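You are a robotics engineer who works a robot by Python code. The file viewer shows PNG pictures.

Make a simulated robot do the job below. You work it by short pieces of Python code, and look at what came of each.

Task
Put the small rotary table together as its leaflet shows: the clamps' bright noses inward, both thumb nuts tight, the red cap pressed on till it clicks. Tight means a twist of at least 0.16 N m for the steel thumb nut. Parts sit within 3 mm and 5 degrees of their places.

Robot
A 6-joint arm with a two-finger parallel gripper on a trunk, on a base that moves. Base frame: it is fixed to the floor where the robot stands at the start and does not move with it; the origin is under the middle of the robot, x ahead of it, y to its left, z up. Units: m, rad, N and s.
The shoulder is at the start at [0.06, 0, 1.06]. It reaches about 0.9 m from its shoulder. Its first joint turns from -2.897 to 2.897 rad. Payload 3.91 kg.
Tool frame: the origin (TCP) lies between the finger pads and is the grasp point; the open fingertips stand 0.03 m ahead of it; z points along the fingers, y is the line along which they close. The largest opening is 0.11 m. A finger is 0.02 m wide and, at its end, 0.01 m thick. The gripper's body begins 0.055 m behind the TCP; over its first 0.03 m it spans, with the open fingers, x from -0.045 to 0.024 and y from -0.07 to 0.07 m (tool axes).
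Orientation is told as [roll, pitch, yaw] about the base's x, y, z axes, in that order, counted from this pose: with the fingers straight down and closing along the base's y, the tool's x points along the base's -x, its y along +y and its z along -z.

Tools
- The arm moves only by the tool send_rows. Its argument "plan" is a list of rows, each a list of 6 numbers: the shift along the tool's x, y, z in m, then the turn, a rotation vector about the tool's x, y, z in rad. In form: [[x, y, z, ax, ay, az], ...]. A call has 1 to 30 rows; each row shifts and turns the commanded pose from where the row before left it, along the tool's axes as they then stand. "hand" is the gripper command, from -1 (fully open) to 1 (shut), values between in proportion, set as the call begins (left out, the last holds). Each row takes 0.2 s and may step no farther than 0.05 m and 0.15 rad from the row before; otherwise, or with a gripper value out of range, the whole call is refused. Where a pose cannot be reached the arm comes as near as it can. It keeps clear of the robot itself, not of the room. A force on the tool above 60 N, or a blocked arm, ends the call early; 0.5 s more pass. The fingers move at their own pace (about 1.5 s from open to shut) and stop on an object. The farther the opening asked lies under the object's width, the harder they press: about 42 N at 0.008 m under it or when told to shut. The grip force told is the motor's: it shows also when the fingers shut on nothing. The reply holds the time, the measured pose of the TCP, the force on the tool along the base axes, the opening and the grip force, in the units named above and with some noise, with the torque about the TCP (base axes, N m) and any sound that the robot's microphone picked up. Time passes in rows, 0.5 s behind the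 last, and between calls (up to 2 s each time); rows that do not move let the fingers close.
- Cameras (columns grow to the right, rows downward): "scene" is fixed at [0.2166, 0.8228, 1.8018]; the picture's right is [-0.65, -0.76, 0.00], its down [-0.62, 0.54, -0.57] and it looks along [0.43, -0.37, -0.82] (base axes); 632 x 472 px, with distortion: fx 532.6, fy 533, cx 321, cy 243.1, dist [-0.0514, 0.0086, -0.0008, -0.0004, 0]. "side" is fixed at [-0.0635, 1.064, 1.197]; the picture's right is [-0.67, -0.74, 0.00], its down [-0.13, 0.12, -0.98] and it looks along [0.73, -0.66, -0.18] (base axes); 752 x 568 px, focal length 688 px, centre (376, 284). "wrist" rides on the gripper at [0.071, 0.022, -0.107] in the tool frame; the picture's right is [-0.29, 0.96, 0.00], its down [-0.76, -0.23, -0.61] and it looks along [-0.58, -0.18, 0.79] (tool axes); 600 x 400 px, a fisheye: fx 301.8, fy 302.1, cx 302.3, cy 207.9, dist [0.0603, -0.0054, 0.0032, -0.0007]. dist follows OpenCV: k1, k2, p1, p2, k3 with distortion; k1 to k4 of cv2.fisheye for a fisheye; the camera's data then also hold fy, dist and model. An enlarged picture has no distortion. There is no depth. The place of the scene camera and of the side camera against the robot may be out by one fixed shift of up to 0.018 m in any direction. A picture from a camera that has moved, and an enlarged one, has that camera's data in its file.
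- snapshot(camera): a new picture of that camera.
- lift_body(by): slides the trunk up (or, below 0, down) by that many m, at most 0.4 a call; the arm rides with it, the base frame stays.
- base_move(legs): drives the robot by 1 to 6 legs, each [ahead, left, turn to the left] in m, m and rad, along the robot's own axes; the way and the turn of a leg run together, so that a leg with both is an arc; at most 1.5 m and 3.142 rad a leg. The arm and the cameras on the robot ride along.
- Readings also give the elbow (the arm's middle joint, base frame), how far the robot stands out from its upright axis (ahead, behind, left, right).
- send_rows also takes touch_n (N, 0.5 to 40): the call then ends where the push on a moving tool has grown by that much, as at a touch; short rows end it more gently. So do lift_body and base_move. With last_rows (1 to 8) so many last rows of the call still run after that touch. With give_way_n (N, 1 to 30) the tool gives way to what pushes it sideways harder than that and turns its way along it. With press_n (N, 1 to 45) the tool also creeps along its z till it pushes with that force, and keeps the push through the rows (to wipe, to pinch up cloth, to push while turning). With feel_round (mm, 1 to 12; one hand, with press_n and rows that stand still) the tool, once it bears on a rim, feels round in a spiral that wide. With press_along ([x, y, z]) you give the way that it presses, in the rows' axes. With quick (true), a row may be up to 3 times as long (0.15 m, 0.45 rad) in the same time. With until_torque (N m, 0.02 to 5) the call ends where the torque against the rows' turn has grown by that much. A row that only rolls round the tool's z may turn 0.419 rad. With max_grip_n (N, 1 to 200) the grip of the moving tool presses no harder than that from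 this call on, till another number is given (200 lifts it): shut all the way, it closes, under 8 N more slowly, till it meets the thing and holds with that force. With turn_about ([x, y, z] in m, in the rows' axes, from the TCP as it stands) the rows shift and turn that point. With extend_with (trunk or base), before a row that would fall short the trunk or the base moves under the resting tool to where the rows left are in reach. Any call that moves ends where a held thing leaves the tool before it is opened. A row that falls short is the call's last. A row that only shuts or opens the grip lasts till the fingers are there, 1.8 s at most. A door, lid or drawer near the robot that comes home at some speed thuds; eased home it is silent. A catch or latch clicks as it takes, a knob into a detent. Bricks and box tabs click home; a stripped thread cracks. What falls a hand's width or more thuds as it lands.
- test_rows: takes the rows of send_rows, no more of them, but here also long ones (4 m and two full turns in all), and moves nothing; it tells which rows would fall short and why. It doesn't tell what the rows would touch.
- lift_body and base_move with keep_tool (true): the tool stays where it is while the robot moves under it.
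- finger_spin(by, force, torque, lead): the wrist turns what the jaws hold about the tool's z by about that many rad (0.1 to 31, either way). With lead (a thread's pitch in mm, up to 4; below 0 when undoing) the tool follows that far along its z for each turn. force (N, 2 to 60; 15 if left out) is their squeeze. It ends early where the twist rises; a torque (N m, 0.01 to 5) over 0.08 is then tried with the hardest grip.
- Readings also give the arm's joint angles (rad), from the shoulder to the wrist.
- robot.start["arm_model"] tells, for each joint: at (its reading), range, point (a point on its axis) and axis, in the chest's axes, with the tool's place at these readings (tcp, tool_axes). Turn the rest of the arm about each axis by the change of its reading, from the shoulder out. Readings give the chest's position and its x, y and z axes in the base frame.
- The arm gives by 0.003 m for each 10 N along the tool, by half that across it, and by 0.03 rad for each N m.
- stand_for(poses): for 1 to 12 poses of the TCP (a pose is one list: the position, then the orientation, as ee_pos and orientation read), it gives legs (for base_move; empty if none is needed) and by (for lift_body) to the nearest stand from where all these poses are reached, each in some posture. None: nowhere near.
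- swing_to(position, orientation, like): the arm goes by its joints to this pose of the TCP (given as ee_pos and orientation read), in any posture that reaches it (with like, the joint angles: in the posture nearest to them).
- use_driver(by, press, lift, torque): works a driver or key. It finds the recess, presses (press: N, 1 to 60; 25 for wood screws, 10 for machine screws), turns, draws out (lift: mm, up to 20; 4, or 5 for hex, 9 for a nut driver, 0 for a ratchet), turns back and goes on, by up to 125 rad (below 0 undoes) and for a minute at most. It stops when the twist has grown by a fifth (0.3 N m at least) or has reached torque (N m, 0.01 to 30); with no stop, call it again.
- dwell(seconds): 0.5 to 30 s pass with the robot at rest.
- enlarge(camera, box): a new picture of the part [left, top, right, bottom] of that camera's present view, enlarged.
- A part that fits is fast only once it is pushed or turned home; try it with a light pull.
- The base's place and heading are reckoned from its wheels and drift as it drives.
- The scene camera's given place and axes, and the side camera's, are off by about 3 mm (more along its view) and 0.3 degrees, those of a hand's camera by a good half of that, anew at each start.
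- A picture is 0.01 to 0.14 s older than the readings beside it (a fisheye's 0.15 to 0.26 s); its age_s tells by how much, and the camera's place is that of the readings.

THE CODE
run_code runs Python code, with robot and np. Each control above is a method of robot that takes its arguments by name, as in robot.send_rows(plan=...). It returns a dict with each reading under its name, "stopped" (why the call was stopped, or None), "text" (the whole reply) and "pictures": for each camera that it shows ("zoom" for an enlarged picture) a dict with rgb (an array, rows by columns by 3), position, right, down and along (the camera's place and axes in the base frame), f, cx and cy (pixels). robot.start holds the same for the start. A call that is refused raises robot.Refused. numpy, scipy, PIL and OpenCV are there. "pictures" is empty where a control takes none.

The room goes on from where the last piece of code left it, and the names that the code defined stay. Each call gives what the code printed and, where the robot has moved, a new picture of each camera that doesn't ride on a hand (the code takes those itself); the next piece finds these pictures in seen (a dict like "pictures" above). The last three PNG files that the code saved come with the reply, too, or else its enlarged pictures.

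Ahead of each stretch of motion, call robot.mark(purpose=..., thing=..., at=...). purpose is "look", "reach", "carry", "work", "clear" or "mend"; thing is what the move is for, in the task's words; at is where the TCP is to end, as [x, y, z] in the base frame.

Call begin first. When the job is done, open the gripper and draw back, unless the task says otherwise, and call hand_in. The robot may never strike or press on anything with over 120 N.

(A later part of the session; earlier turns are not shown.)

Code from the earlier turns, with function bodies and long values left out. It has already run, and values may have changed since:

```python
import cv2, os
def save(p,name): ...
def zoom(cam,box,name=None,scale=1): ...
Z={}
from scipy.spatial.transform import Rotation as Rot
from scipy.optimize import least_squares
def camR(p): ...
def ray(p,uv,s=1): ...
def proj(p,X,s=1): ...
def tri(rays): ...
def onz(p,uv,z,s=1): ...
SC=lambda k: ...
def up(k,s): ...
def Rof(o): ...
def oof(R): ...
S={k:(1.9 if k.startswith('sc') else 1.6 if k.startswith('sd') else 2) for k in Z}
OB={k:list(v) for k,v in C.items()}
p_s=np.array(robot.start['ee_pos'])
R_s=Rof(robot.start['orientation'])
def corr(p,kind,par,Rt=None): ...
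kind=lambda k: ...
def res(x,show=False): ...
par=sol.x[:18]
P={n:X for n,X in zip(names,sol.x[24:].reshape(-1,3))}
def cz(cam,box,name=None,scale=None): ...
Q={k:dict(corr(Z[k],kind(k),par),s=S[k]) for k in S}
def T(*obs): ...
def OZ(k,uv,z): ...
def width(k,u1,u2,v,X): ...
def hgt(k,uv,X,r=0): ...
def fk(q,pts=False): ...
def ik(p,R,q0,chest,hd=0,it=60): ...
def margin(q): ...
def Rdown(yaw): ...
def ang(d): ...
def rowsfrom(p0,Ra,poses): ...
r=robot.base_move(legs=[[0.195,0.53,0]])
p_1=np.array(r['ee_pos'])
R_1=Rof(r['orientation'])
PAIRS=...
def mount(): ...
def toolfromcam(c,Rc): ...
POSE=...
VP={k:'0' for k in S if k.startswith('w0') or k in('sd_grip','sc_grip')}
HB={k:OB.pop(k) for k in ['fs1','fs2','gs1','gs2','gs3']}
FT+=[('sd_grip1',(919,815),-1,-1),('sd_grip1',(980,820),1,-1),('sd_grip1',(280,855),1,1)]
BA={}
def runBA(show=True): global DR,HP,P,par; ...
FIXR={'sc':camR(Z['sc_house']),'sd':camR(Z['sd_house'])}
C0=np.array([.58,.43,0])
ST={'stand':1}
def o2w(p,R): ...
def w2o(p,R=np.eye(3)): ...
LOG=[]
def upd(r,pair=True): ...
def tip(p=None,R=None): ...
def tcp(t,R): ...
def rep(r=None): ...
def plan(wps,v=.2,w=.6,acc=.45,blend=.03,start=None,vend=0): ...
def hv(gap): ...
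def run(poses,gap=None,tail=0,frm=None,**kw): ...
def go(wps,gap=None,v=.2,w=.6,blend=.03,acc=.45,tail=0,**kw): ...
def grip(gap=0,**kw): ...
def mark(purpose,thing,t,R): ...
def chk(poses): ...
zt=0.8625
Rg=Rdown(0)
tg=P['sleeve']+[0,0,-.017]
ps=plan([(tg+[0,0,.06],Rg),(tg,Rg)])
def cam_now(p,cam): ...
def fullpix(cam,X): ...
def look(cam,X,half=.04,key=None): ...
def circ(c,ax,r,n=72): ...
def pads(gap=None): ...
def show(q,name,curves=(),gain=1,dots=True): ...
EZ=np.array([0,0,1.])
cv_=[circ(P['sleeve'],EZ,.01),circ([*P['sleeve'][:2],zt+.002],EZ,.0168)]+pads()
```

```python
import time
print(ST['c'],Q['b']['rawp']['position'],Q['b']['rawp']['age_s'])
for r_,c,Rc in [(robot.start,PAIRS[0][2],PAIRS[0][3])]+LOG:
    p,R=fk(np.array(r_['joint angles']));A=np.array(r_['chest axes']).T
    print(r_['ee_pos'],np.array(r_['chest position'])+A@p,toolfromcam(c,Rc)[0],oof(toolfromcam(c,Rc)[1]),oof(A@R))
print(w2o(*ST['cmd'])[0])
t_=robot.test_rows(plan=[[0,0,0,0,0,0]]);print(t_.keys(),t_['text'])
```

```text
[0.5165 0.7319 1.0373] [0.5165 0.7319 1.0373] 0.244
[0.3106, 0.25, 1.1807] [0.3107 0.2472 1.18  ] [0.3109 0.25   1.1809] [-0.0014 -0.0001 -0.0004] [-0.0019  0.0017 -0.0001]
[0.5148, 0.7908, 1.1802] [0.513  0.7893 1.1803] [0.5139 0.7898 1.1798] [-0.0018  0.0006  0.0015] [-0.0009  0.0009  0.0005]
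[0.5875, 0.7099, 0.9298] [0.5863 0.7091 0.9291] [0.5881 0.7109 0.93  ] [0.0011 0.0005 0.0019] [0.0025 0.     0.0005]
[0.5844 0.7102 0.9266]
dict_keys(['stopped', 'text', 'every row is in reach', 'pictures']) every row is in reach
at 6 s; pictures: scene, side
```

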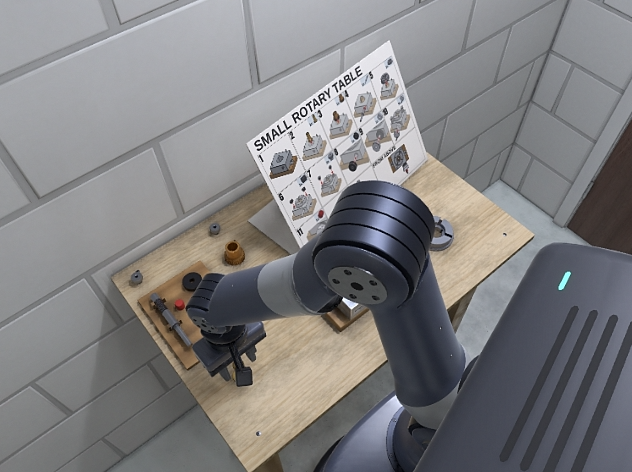

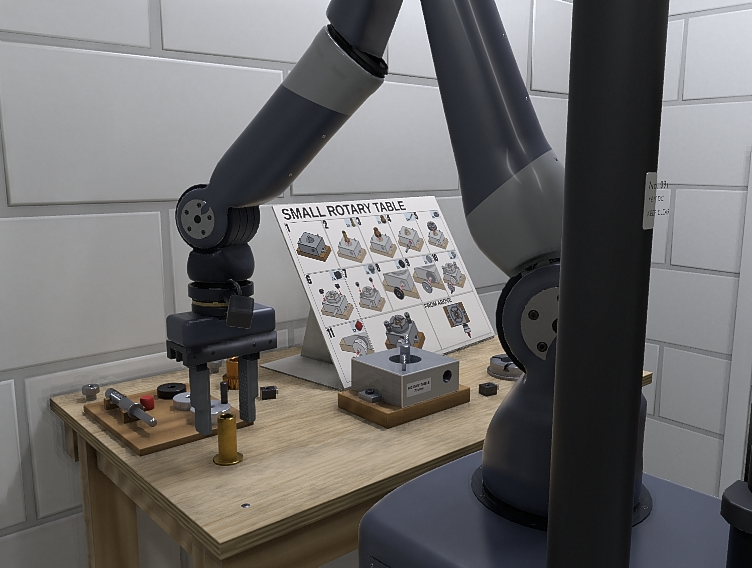

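```python
def addpose(name): POSE[name]=(ST['stand'],ST['c'].copy(),ST['Rc'].copy());PQ[name]=np.array(ST['r']['joint angles'])
PQ={'0':np.array(robot.start['joint angles']),'1':np.array(LOG[0][0]['joint angles'])}
def addview(key,q,pose,obs):
    Z[key]=q['rawp'];S[key]=q['s'];VP[key]=pose
    for n,uv in obs.items():
        (HB if n in HB else OB).setdefault(n,[]).append((key,uv))
def hpts(): return [ST['p']+ST['R']@HP[n] for n in ('gs1','gs2','gs3','gs4')]
show(look('side',ST['p']+[0,0,.02],.065,'c'),'z1.png',hpts()+pads(),gain=1.6)
p=robot.enlarge(camera='wrist',box=[0,60,260,320])['pictures']['zoom'];q=cam_now(p,'wrist');q.update(s=2,rawp=p);Q['d']=q
show(q,'z2.png',[P[n] for n in ('h_near','h_left','h_right','stud_n','stud_f','post','b_near_t','b_left_t','clampA','tray_r')])
p=robot.enlarge(camera='wrist',box=[200,0,440,270])['pictures']['zoom'];q=cam_now(p,'wrist');q.update(s=2,rawp=p);Q['e']=q
show(q,'z3.png',[P[n] for n in ('scr2','tray_n','tray_r','sleeve')])
```

```text
at 6 s; pictures: z1.png, z2.png, z3.png
```

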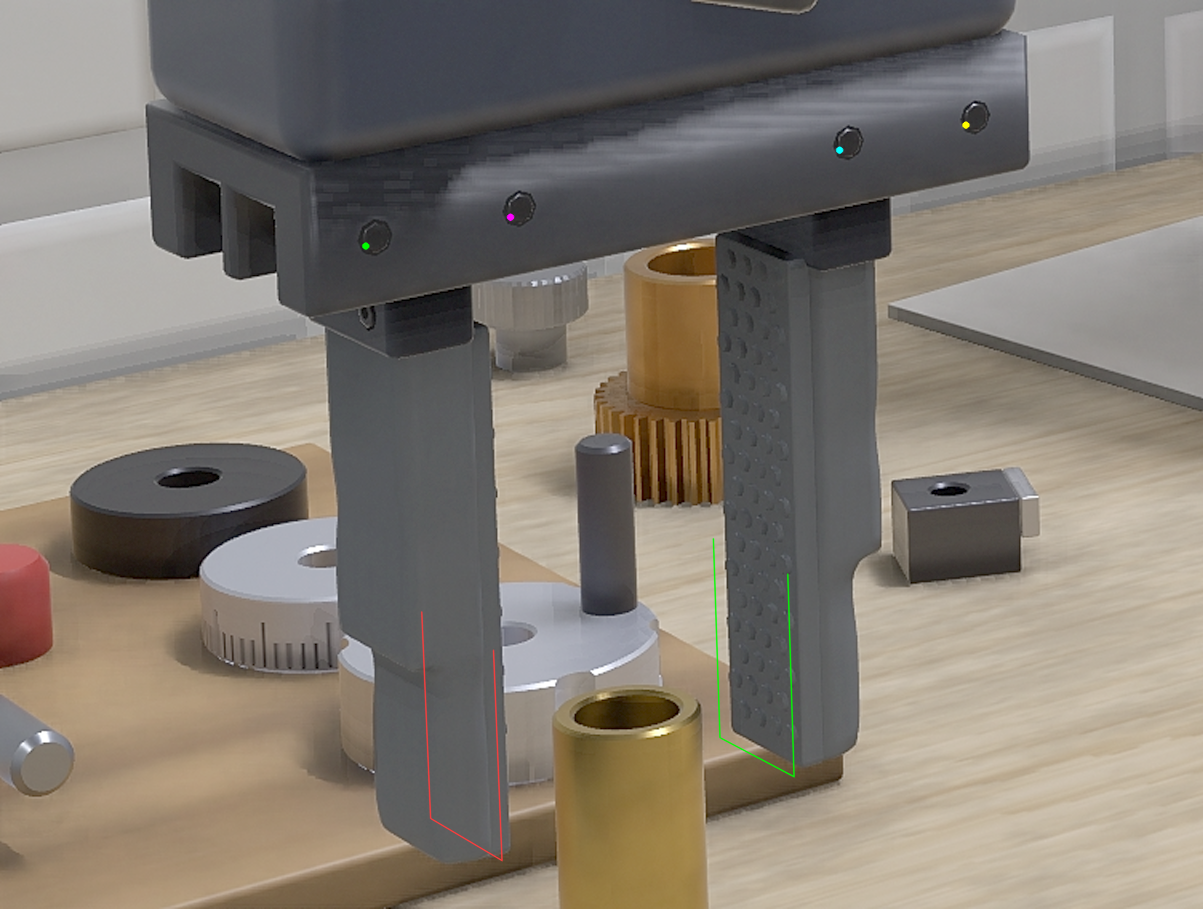

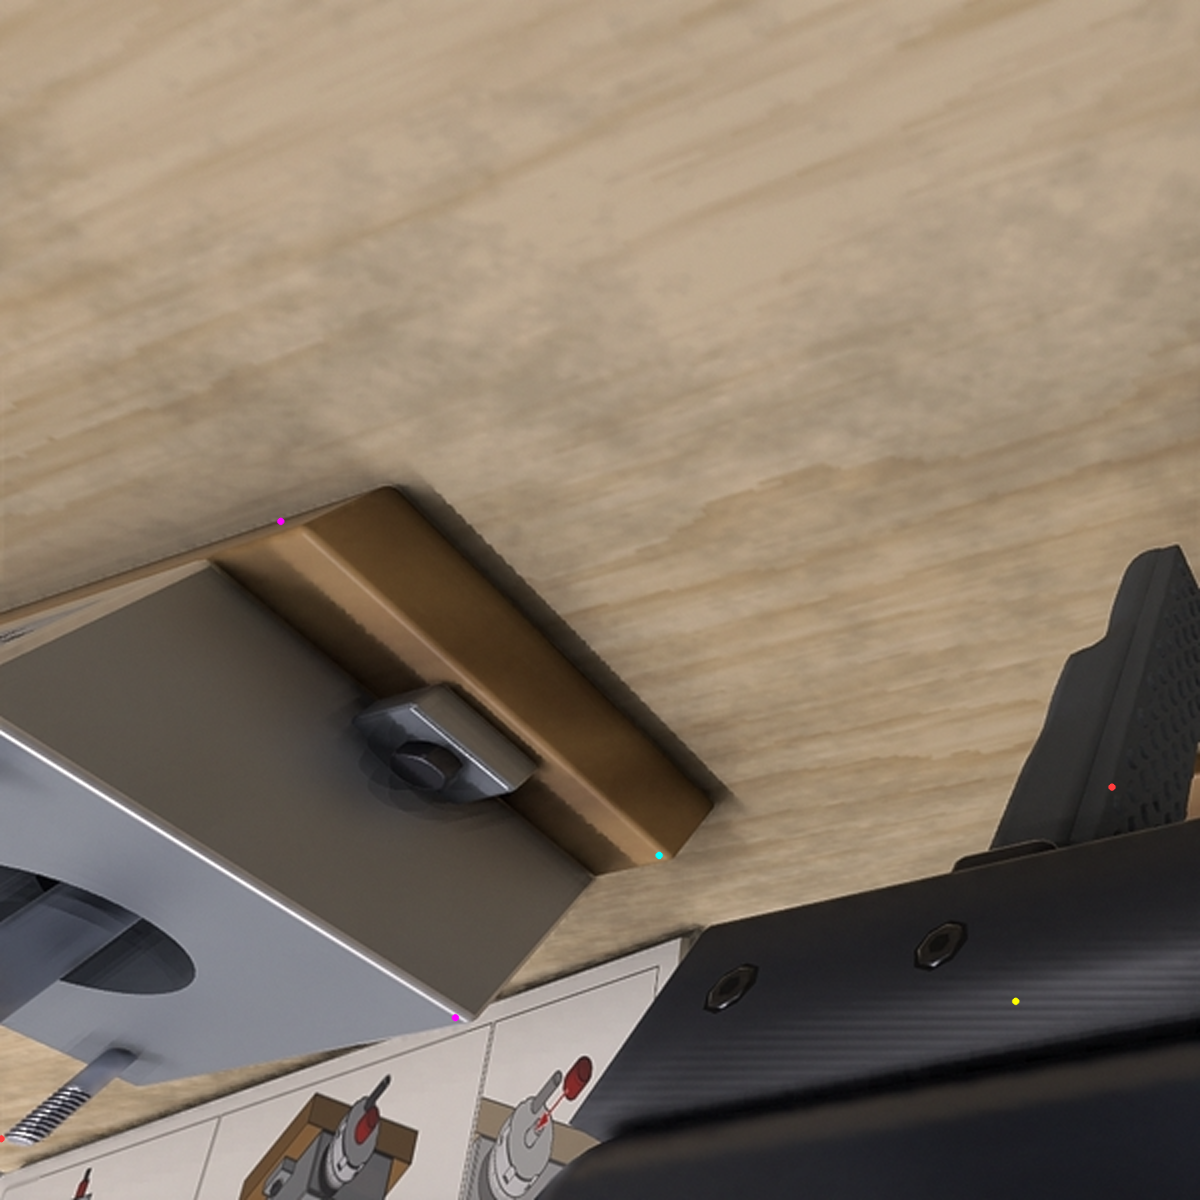

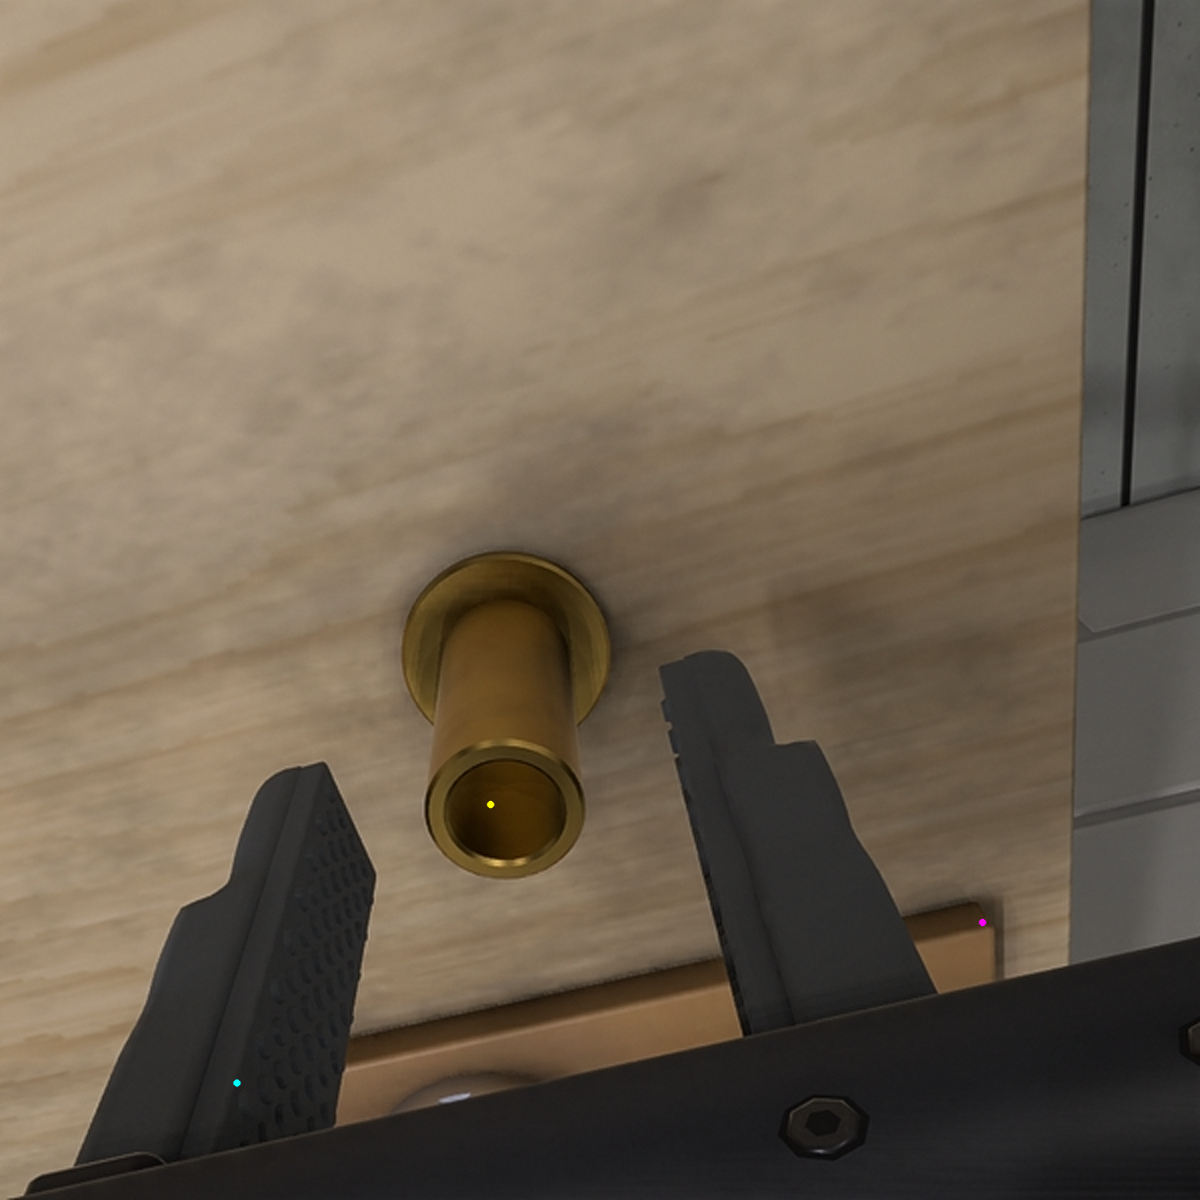

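```python
addpose('2')
addview('sd_2',Q['c'],'2',dict(gs1=(375,237),gs2=(520,208),gs3=(849,142),gs4=(975,117)))
addview('w2_a',Q['d'],'2',dict(b_near_t=(299,527),b_left_t=(671,858),h_left=(470,1021),b_near_b=(392,485),gs3=(941,945),gs4=(732,988)))
addview('w2_b',Q['e'],'2',dict(sleeve=(505,811),tray_n=(993,926),gs2=(825,1124)))
def jac(q):
    p,R,ax,pp=fk(q,True);return np.r_[np.cross(ax,p-pp).T,ax.T]
DQ=np.zeros(6);HD={0:0.,1:0.}
def kin(q,st):
    d=jac(np.array(q,float))@DQ;Rz=Rot.from_euler('z',HD[st]).as_matrix();return Rz@d[:3],Rz@d[3:]
def runBA(show=True):
    global par,P,HP,DR,DQ
    names=list(OB);hn=list(HB);pn=list(POSE);ns=max(v[0] for v in POSE.values())
    tm,Rm=mount();JJ={}
    for k in pn:
        Rz=Rot.from_euler('z',HD[POSE[k][0]]).as_matrix();J=jac(PQ[k]);JJ[k]=np.r_[Rz@J[:3],Rz@J[3:]]
    def unpack(x):
        i=30;D=np.r_[np.zeros((1,3)),x[i:i+3*ns].reshape(-1,3)];i+=3*ns
        dp=x[i:i+6*len(pn)].reshape(-1,6);i+=6*len(pn)
        H=x[i:i+3*len(hn)].reshape(-1,3);i+=3*len(hn)
        return x[:18],x[18:21],x[21:24],x[24:30],D,dp,H,x[i:].reshape(-1,3)
    rv=lambda v:cv2.Rodrigues(np.array(v,float))[0]
    def res(x,show=False):
        pr,sh,(fw,fg,fz),dq,D,dp,H,X=unpack(x);r=[];TP={};CP={};Rw=rv(pr[15:18])
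        for k,d in zip(pn,dp):
            st,c,Rc=POSE[k];Rz=rv([0,0,D[st,2]]);r+=list(d[:3]/.0006)+list(d[3:]/.0015);d=d+JJ[k]@dq
            Rt=Rc@Rm.T;pt=c-Rt@tm
            pt=Rz@(pt-C0)+C0+np.r_[D[st,:2],0]+d[:3];Rt=rv(d[3:])@Rz@Rt
            TP[k]=(pt,Rt);Rc2=Rt@Rm;CP[k]=(pt+Rt@tm+Rc2@pr[12:15],Rc2@Rw)
        for kk,cam,i in (('sc','sc_house',0),('sd','sd_house',6)):
            CP[kk]=(np.array(Z[cam]['position'])+pr[i:i+3],FIXR[kk]@rv(pr[i+3:i+6]))
        def add(n,k,X,uv,sg):
            w=k[0]=='w';c,Rc=CP[VP[k]] if w else CP[k[:2]];z=Z[k];q=(X-c)@Rc
            e=((q[0]/q[2]*z['f']+z['cx'])*S[k]-.5-uv[0],(q[1]/q[2]*z['f']+z['cy'])*S[k]-.5-uv[1]);sg=sg*(1.3 if w else 1);r.extend((e[0]/sg,e[1]/sg))
            if show and np.abs(e).max()>2*sg: print(n,k,np.round(e,1))
        for n,Xi in zip(names,X):
            for k,uv in OB[n]: add(n,k,Xi,uv,2.5 if n[:2] in('b_','tr') else 1.5)
        for n,Xi in zip(hn,H):
            for k,uv in HB[n]: pt,Rt=TP[VP[k]];add(n,k,pt+Rt@Xi,uv,1.5)
        for k,uv,sx,sy in FT: pt,Rt=TP[VP[k]];add('ft',k,pt+Rt@np.array([sx*fw,sy*fg,fz]),uv,2.5)
        r+=list((pr[0:3]-sh)/.003)+list((pr[6:9]-sh)/.003)+list(sh/.01)+list(pr[3:6]/.005)+list(pr[9:12]/.005)+list(pr[12:15]/.0017)+list(pr[15:18]/.003)
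        r+=[(fw-.01)/.001,(fg-.055)/.0007,(fz-.03)/.0005]+list(D[1:].ravel()/.02)+list(dq/.003)
        g=lambda n:X[names.index(n)];h=lambda n:H[hn.index(n)]
        for grp in [('scr1','scr2','scr3'),('nut1','nut2'),('clampA','clampB'),('h_left','h_near','h_right'),('tray_n','tray_l','tray_r','tray_f')]:
            for n in grp[1:]: r.append((g(n)[2]-g(grp[0])[2])/.0003)
        r+=[(h('fs1')[0]+h('fs2')[0])/.0003,(h('gs1')[1]+h('gs4')[1])/.0003,(h('gs2')[1]+h('gs3')[1])/.0003]
        for n in ('gs2','gs3','gs4'): r+=[(h(n)[0]-h('gs1')[0])/.0001,(h(n)[2]-h('gs1')[2])/.0001]
        return np.array(r)
    D0=np.zeros((ns,3));Dp=BA['D'];D0[:len(Dp)]=Dp
    x0=np.r_[par,0,0,0,.01,.055,.03,DQ,D0.ravel(),np.ravel([BA['dp'].get(k,np.zeros(6)) for k in pn]),np.ravel([HP[n] for n in hn]),np.ravel([P[n] for n in names])]
    sol=least_squares(res,x0,x_scale=.001,loss='soft_l1',max_nfev=20)
    if show: res(sol.x,True)
    par,sh,ff,DQ,D,dp,H,X=unpack(sol.x)
    P.update(dict(zip(names,X)));HP=dict(zip(hn,H));DR=D;BA.update(H=HP,D=D[1:],dp=dict(zip(pn,dp)))
    if show: print('cost',round(sol.cost,1),'wrist',par[12:],'dq',DQ,'drift',D[1:],'\ndp mm/mrad',(dp*1e3).round(1))
def setpose(d=np.zeros(6)):
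    # true hand pose from the reading, the joint-offset model and a local residual d
    dp,dr=kin(ST['r']['joint angles'],ST['stand']);dp=dp+d[:3];dR=Rot.from_rotvec(dr+d[3:]).as_matrix()
    p,R=o2w(*toolfromcam(ST['c'],ST['Rc']));ST['p']=p+dp;ST['R']=dR@R
    p,R=o2w(np.array(ST['r']['ee_pos']),Rof(ST['r']['orientation']));ST['pe']=p+dp;ST['Re']=dR@R
t0=time.time();runBA();print(time.time()-t0)
setpose(BA['dp']['2']);rep()
for n in ('sleeve','post','stud_n','stud_f','bore','gear','h_near','scr2'): print(n,P[n])
```

```text
ft w0_fr [-1.7 -7.6]
cost 33.1 wrist [0.0006 0.0002 0.0013 0.0019 0.0004 0.0026] dq [ 0.0002  0.0019  0.0018  0.0008 -0.0013 -0.0014] drift [[-0.0022 -0.0023 -0.0023]] 
dp mm/mrad [[ 0.  -0.  -0.5 -0.  -0.2  0. ]
 [ 0.4  0.4  0.3  0.2 -0.8  0.7]
 [-0.4 -0.4  0.1  0.7  0.9 -0.4]]
3.484255075454712
tip [0.5853 0.7078 0.899 ] (ee [0.5848 0.7069 0.8989] ) rpy [ 0.07  0.22 -0.01] F [-0.2, 0.2, -0.1] M [0.03, 0.01, 0.01] gap 0.0448 grip 0.0 stop None
  >> joints allow a turn about the tool's z of: [2.443, -3.491]
sleeve [0.5833 0.708  0.9116]
post [0.5784 0.4362 0.9457]
stud_n [0.5416 0.4743 0.9462]
stud_f [0.616  0.397  0.9459]
bore [0.5262 0.4082 0.9081]
gear [0.8028 0.5661 0.9007]
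h_near [0.5291 0.4894 0.9249]
scr2 [0.479  0.7489 0.8606]
at 6 s; pictures: none, as the robot has not moved
```

```python
def upd(r,pair=False):
    w=robot.snapshot(camera='wrist')['pictures']['wrist']
    ST.update(r=r,w=w,c=np.array(w['position']),Rc=camR(w));LOG.append((r,ST['c'],ST['Rc']));setpose(ST.get('loc',np.zeros(6)))
def cam_now(p,cam):
    q=dict(p)
    if cam=='wrist':
        tm,Rm=mount();q['position']=ST['p']+ST['R']@tm;q['right'],q['down'],q['along']=(ST['R']@Rm).T
        return corr(q,'w',par)
    k='sc' if cam=='scene' else 'sd';z=Z[k+'_house']
    for a in ('position','right','down','along'): q[a]=z[a]
    return corr(q,k,par)
zt=P['scr2'][2]-.0003
ST['loc']=BA['dp']['2'].copy()
tg=P['sleeve']+[0,0,-.017];Rg=Rdown(0)
go([(tg,Rg)],v=.05);print(tg)
```

```text
tip [0.5819 0.7076 0.8942] (ee [0.5811 0.7076 0.8945] ) rpy [ 0.16  0.25 -0.08] F [-0.3, -0.2, 0.5] M [0.0, -0.02, -0.01] gap 0.0448 grip 0.2 stop None
  >> joints allow a turn about the tool's z of: [2.443, -3.491]
[0.5833 0.708  0.8946]
at 7 s; pictures: scene, side
```

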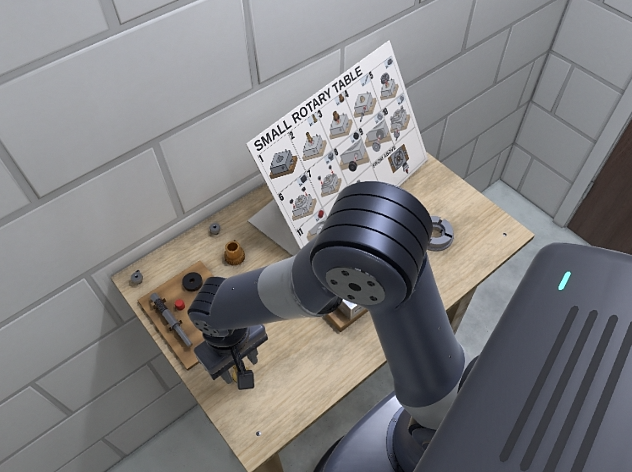

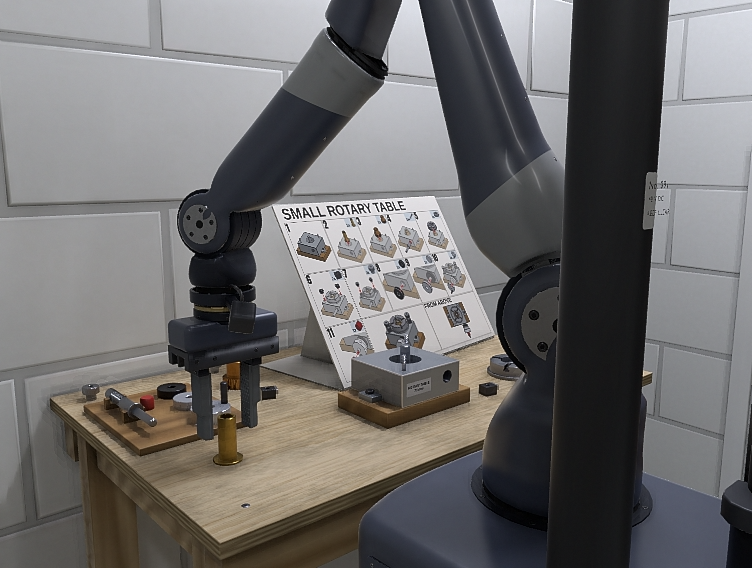

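```python
grip(0);print(ST['r']['text'])
def inhand(X): return (np.array(X)-ST['p'])@ST['R']
print(inhand(P['sleeve']))
cv_=[circ(P['sleeve'],EZ,.01),circ([*P['sleeve'][:2],zt+.002],EZ,.0168)]+pads()
show(look('side',P['sleeve']+[0,0,-.015],.045,'a'),'z1.png',cv_)
show(look('wrist',P['sleeve']+[0,0,-.015],.04,'b'),'z2.png',cv_)
```

```text
tip [0.5811 0.7069 0.8942] (ee [0.5798 0.708  0.8946] ) rpy [-0.34 -0.24 -0.15] F [0.5, 0.1, 0.2] M [0.01, -0.01, -0.01] gap 0.0192 grip 41.9 stop None
  >> mean force: [-0.03, 0.02, 0.38]
  >> joints allow a turn about the tool's z of: [2.443, -3.491]
t: 8.2
ee_pos: [0.5824, 0.7112, 0.9255]
orientation: [-0.003, -0.006, 0.0]
wrist_force: [0.5, 0.1, 0.2]
mean force: [-0.03, 0.02, 0.38]
torque: [0.01, -0.01, -0.01]
finger_gap: 0.0192
grasp_force: 41.9
joint angles: [-0.49, 0.501, 0.0, 1.876, -0.01, 0.761, 0.497]
elbow: [0.395, 0.6117, 1.3921]
joints allow a turn about the tool's z of: [2.443, -3.491]
trunk travel left (down, up): [-0.5, 0.09]
robot x, y, heading: [0.206, 0.5417, 0.0]
stands out: [0.436, 0.296, 0.296, 0.296]
chest position: [0.2041, 0.5422, 1.059]
chest axes: [[1.0, 0.0005, -0.0005], [-0.0005, 1.0, -0.0008], [0.0005, 0.0008, 1.0]]
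[-0.0022  0.001   0.0126]
at 8 s; pictures: scene, side, z1.png, z2.png
```

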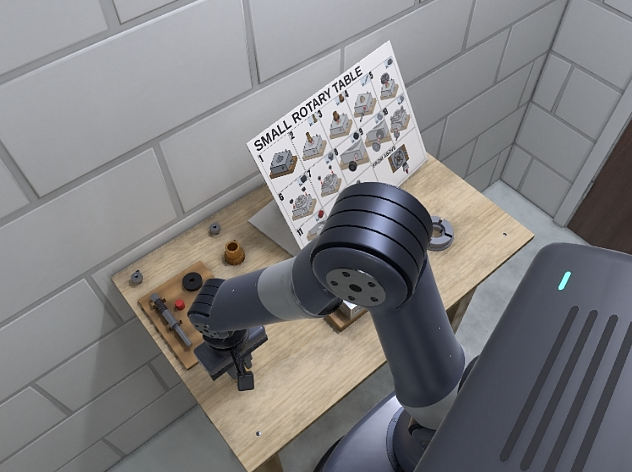

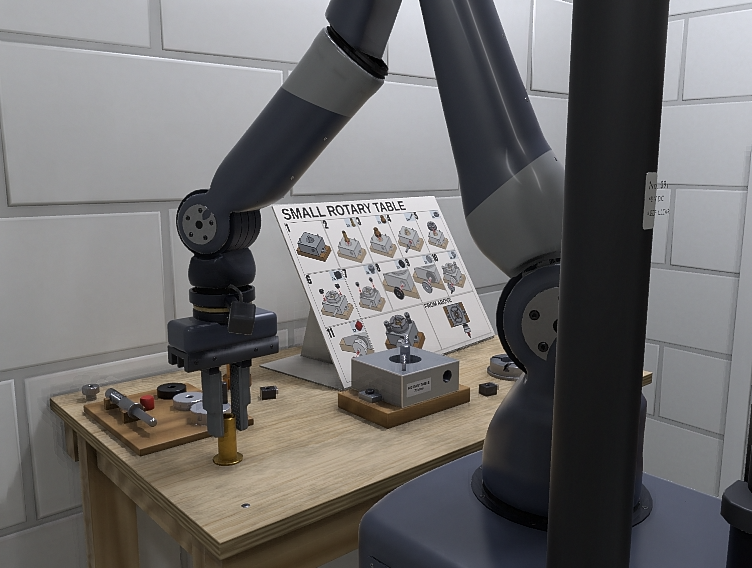

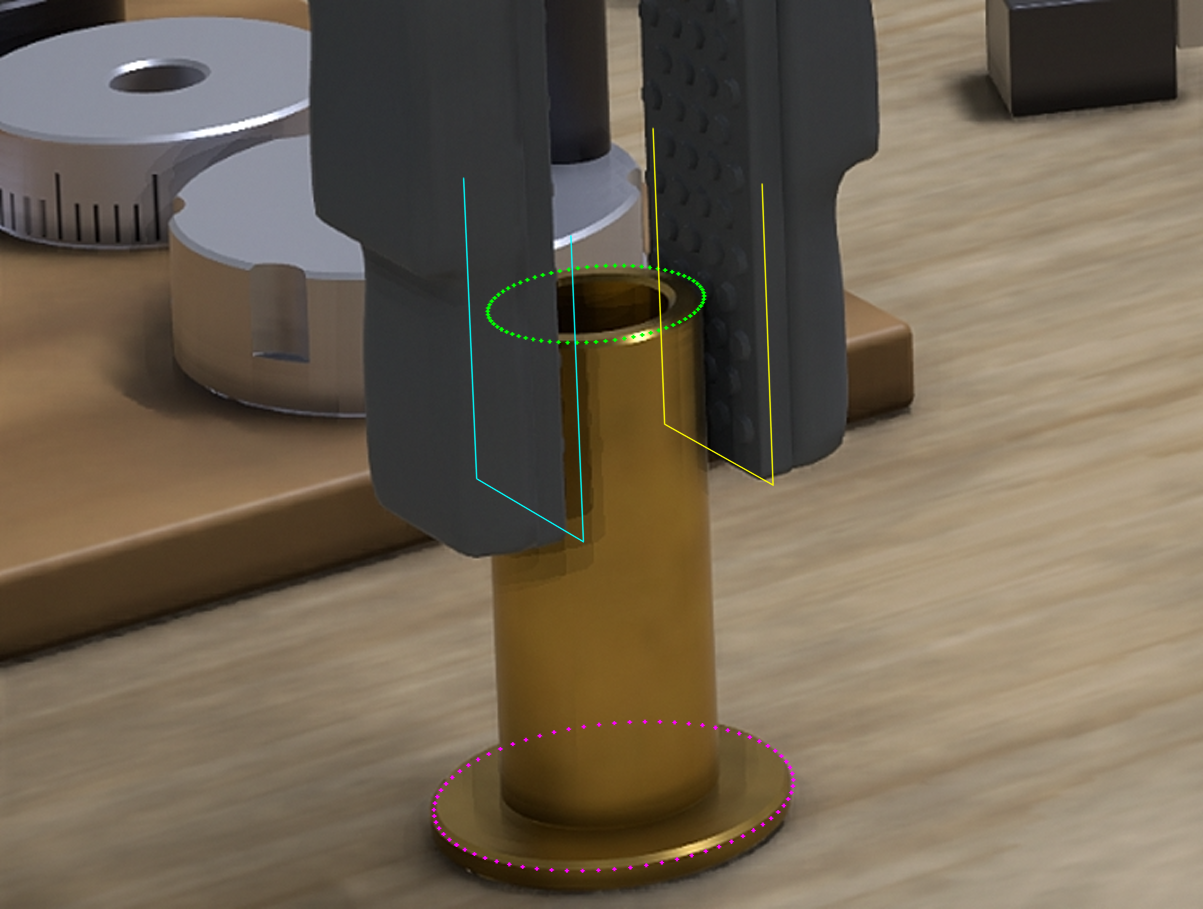

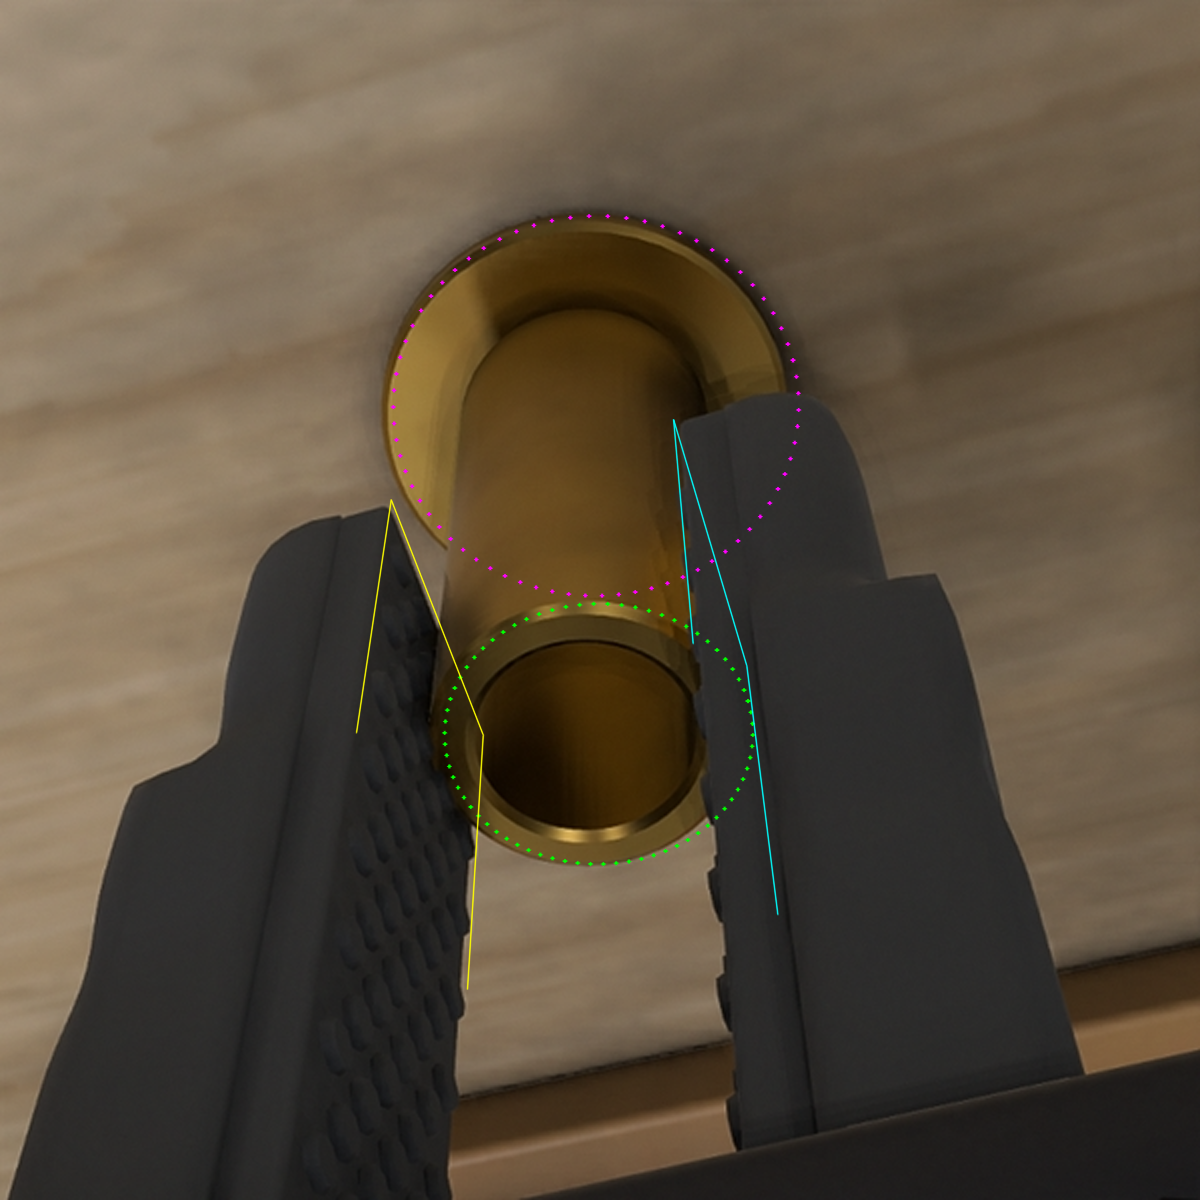

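```python
ST['loc']=np.zeros(6)
hb=np.array([-.002,.0002,.0639])   # sleeve's bottom centre in the tool frame
def tipfor(X,R,h): return np.array(X)-R@h+.03*R[:,2]
Rg=Rdown(0);t1=tipfor(P['post']+[0,0,.005],Rg,hb);t0=tip()
mark('carry','brass sleeve',tipfor([*P['post'][:2],0.899],Rg,hb),Rg)
ps=plan([(t0+[0,0,.05],Rg),([t0[0],t0[1]-.07,1.01],Rg),(t1+[0,.02,.025],Rg),(t1,Rg)],blend=.035);chk(ps)
run(ps,tail=1);print(t1)
def held(h): return ST['p']+ST['R']@np.array(h)
cv_=[circ(held(hb-[0,0,.002]),ST['R'][:,2],.0168),circ(P['post']-[0,0,.001],EZ,.0068),P['stud_n'],P['stud_f'],P['h_near'],P['h_right'],P['h_left'],P['bore']]+pads()
show(look('side',P['post']+[0,0,.02],.05,'a'),'z1.png',cv_,gain=1.3)
show(look('wrist',P['post']+[-.005,0,-.01],.085,'b'),'z2.png',cv_,gain=1.3)
```

```text
rows 12 ik err 0.0 margin 0.78 max dq 0.12 q end [ 0.32  0.25  0.    1.87 -0.    1.03 -0.32]
tip [0.5775 0.4362 0.9801] (ee [0.5761 0.4366 0.9793] ) rpy [ 0.41 -0.    0.09] F [0.4, 0.3, -1.3] M [0.02, -0.01, -0.03] gap 0.0192 grip 42.0 stop None
  >> joints allow a turn about the tool's z of: [3.316, -2.618]
[0.5764 0.436  0.9846]
at 11 s; pictures: scene, side, z1.png, z2.png
```

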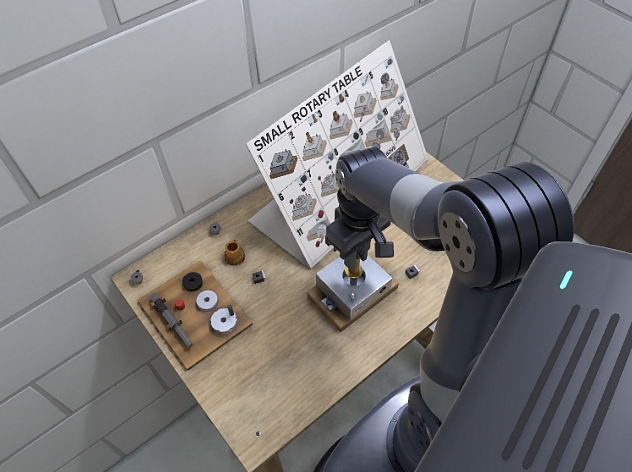

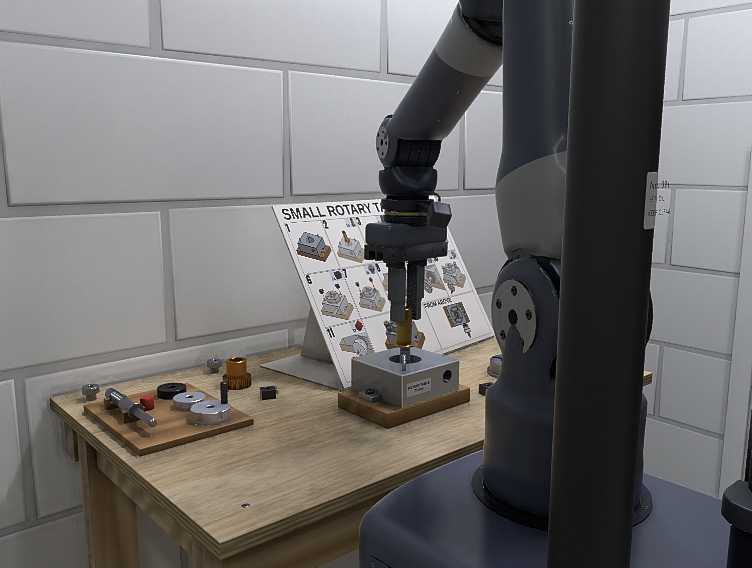

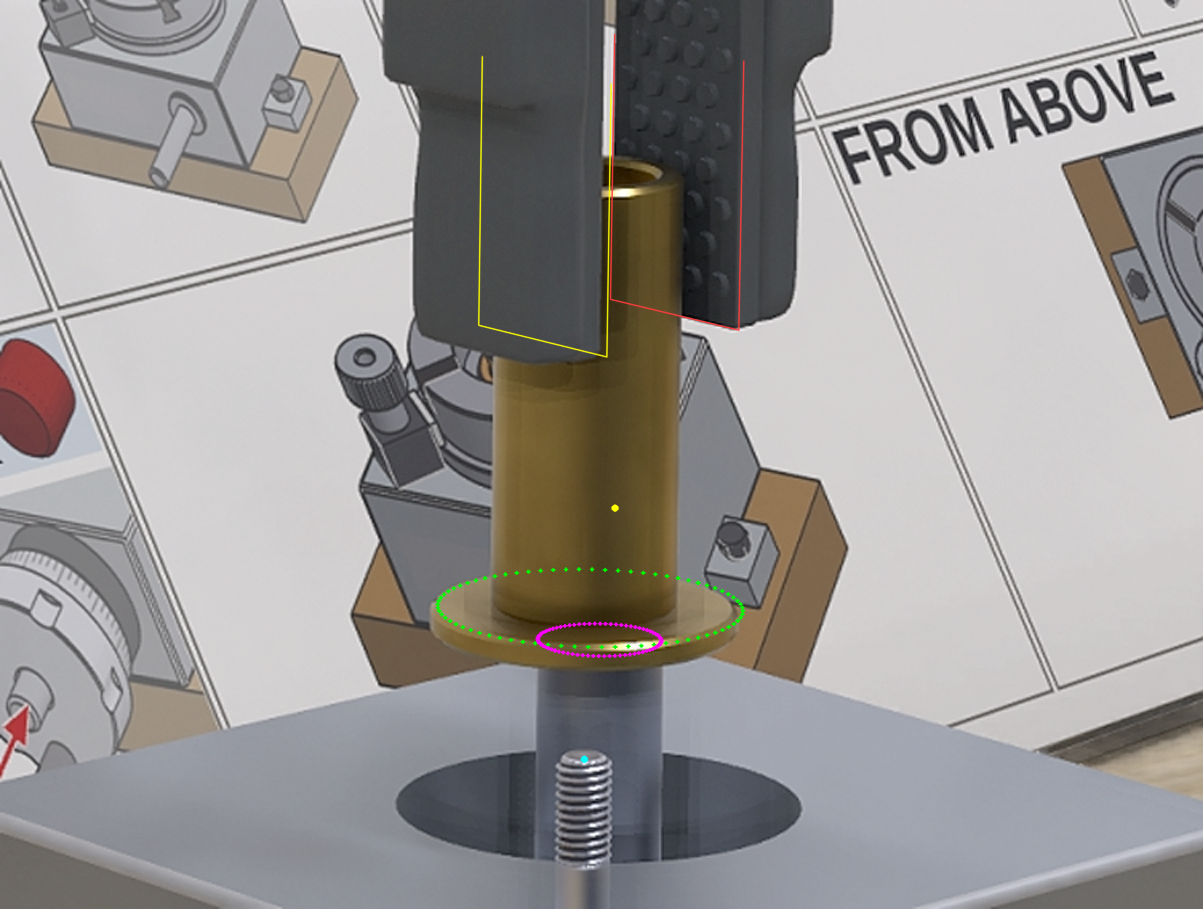

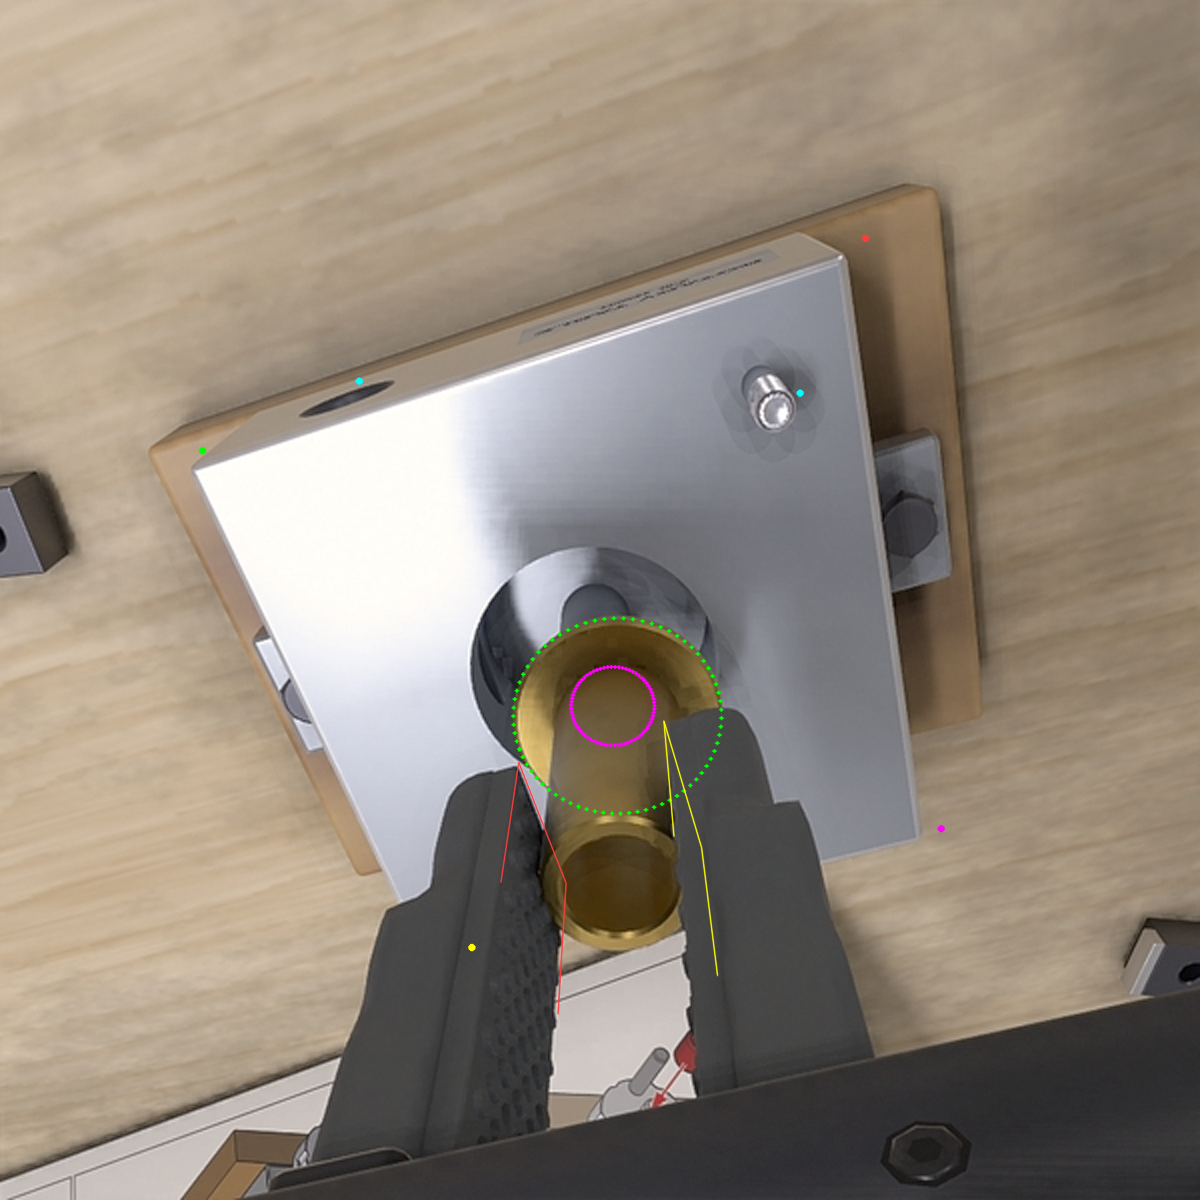

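```python
print(ST['r']['text'])
q2=look('wrist',P['post']+[-.005,0,-.01],.085)
print(np.abs(q2['rgb'].astype(int)-Q['b']['rgb']).mean(),q2['rawp']['position'],Q['b']['rawp']['position'],q2['rawp']['age_s'])
show(look('scene',P['post']+[0,0,.01],.05,'c'),'z1.png',cv_,gain=1.3)
show(look('side',ST['p']+[0,0,.02],.065,'d'),'z2.png',hpts()+pads(),gain=1.6)
```

```text
t: 11.0
ee_pos: [0.5788, 0.4385, 1.0104]
orientation: [0.004, -0.003, 0.002]
wrist_force: [0.4, 0.3, -1.3]
torque: [0.02, -0.01, -0.03]
finger_gap: 0.0192
grasp_force: 42.0
joint angles: [0.323, 0.251, 0.0, 1.88, 0.007, 1.009, -0.328]
elbow: [0.3206, 0.5231, 1.4198]
joints allow a turn about the tool's z of: [3.316, -2.618]
trunk travel left (down, up): [-0.5, 0.09]
robot x, y, heading: [0.206, 0.5417, 0.0]
stands out: [0.427, 0.296, 0.296, 0.296]
chest position: [0.204, 0.5416, 1.059]
chest axes: [[1.0, 0.0006, -0.0004], [-0.0006, 1.0, -0.0002], [0.0004, 0.0002, 1.0]]
5.745246296296297 [0.5083 0.4585 1.1185] [0.5083 0.4585 1.1185] 0.228
at 11 s; pictures: z1.png, z2.png
```

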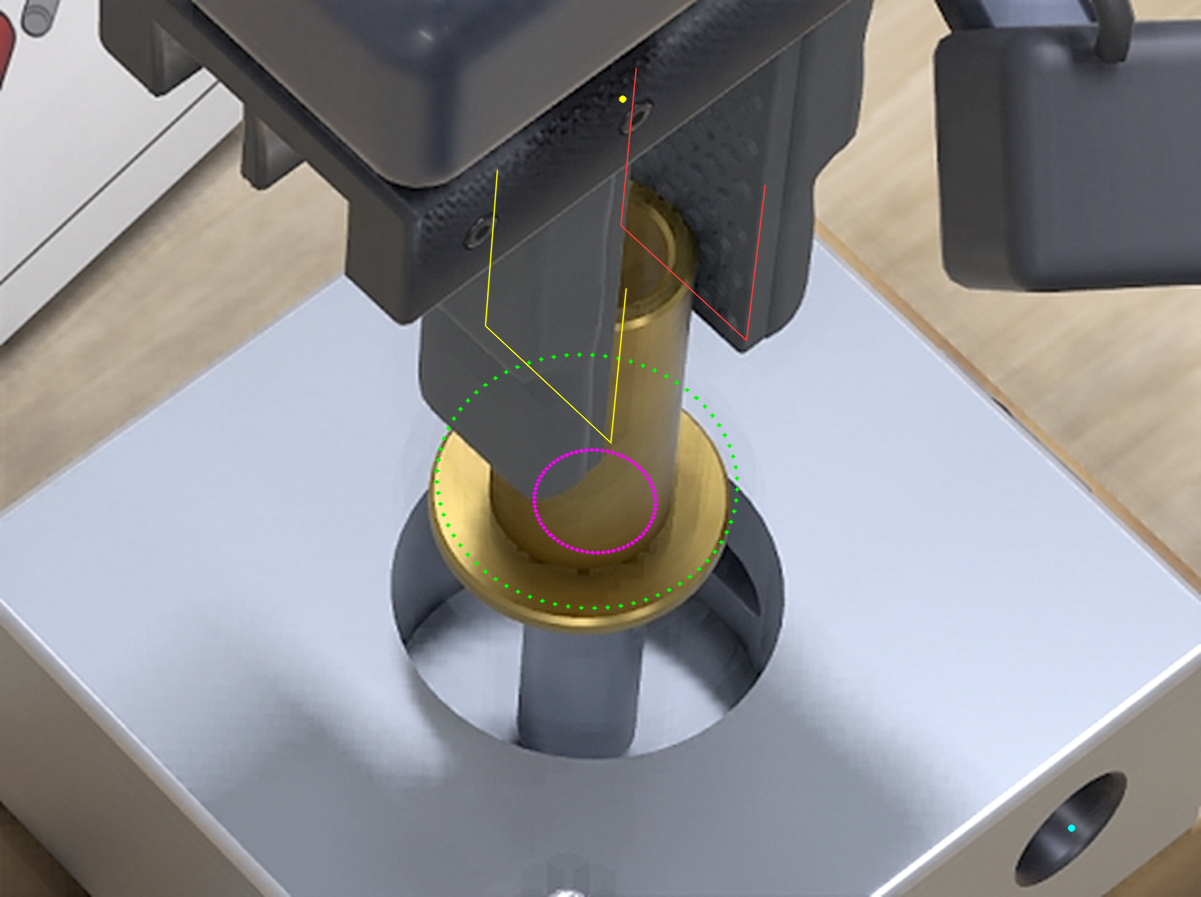

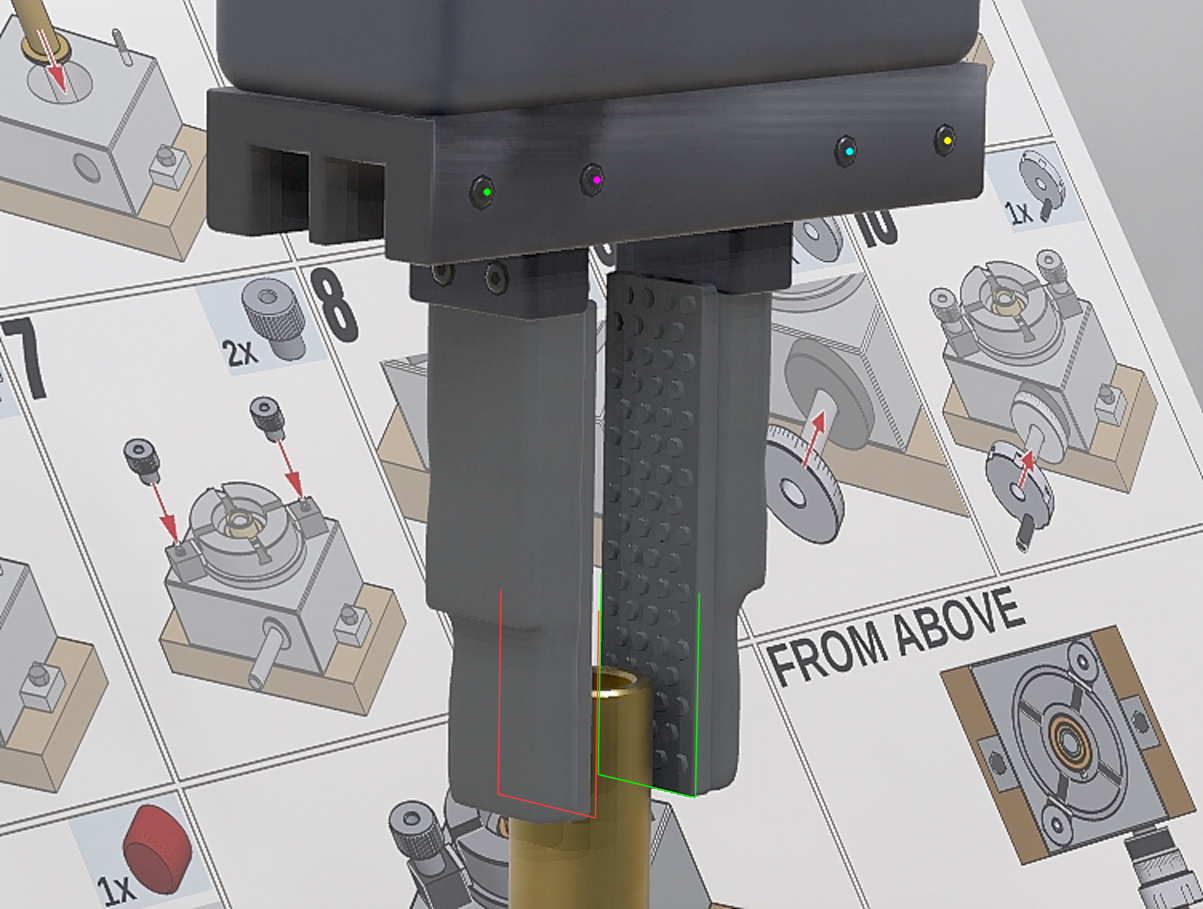

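```python
g1=cv2.cvtColor(q2['rgb'],cv2.COLOR_RGB2GRAY).astype(np.float32);g0=cv2.cvtColor(Q['b']['rgb'],cv2.COLOR_RGB2GRAY).astype(np.float32)
print(cv2.phaseCorrelate(g0[50:330,50:500],g1[50:330,50:500]),g0.mean(),g1.mean())
Q['b2']=q2;show(q2,'z1.png',[],gain=.8)
```

```text
((-0.005990556620105281, -0.006823958055377943), 0.9776375400872878) 119.35762 113.492325
at 11 s; pictures: z1.png
```

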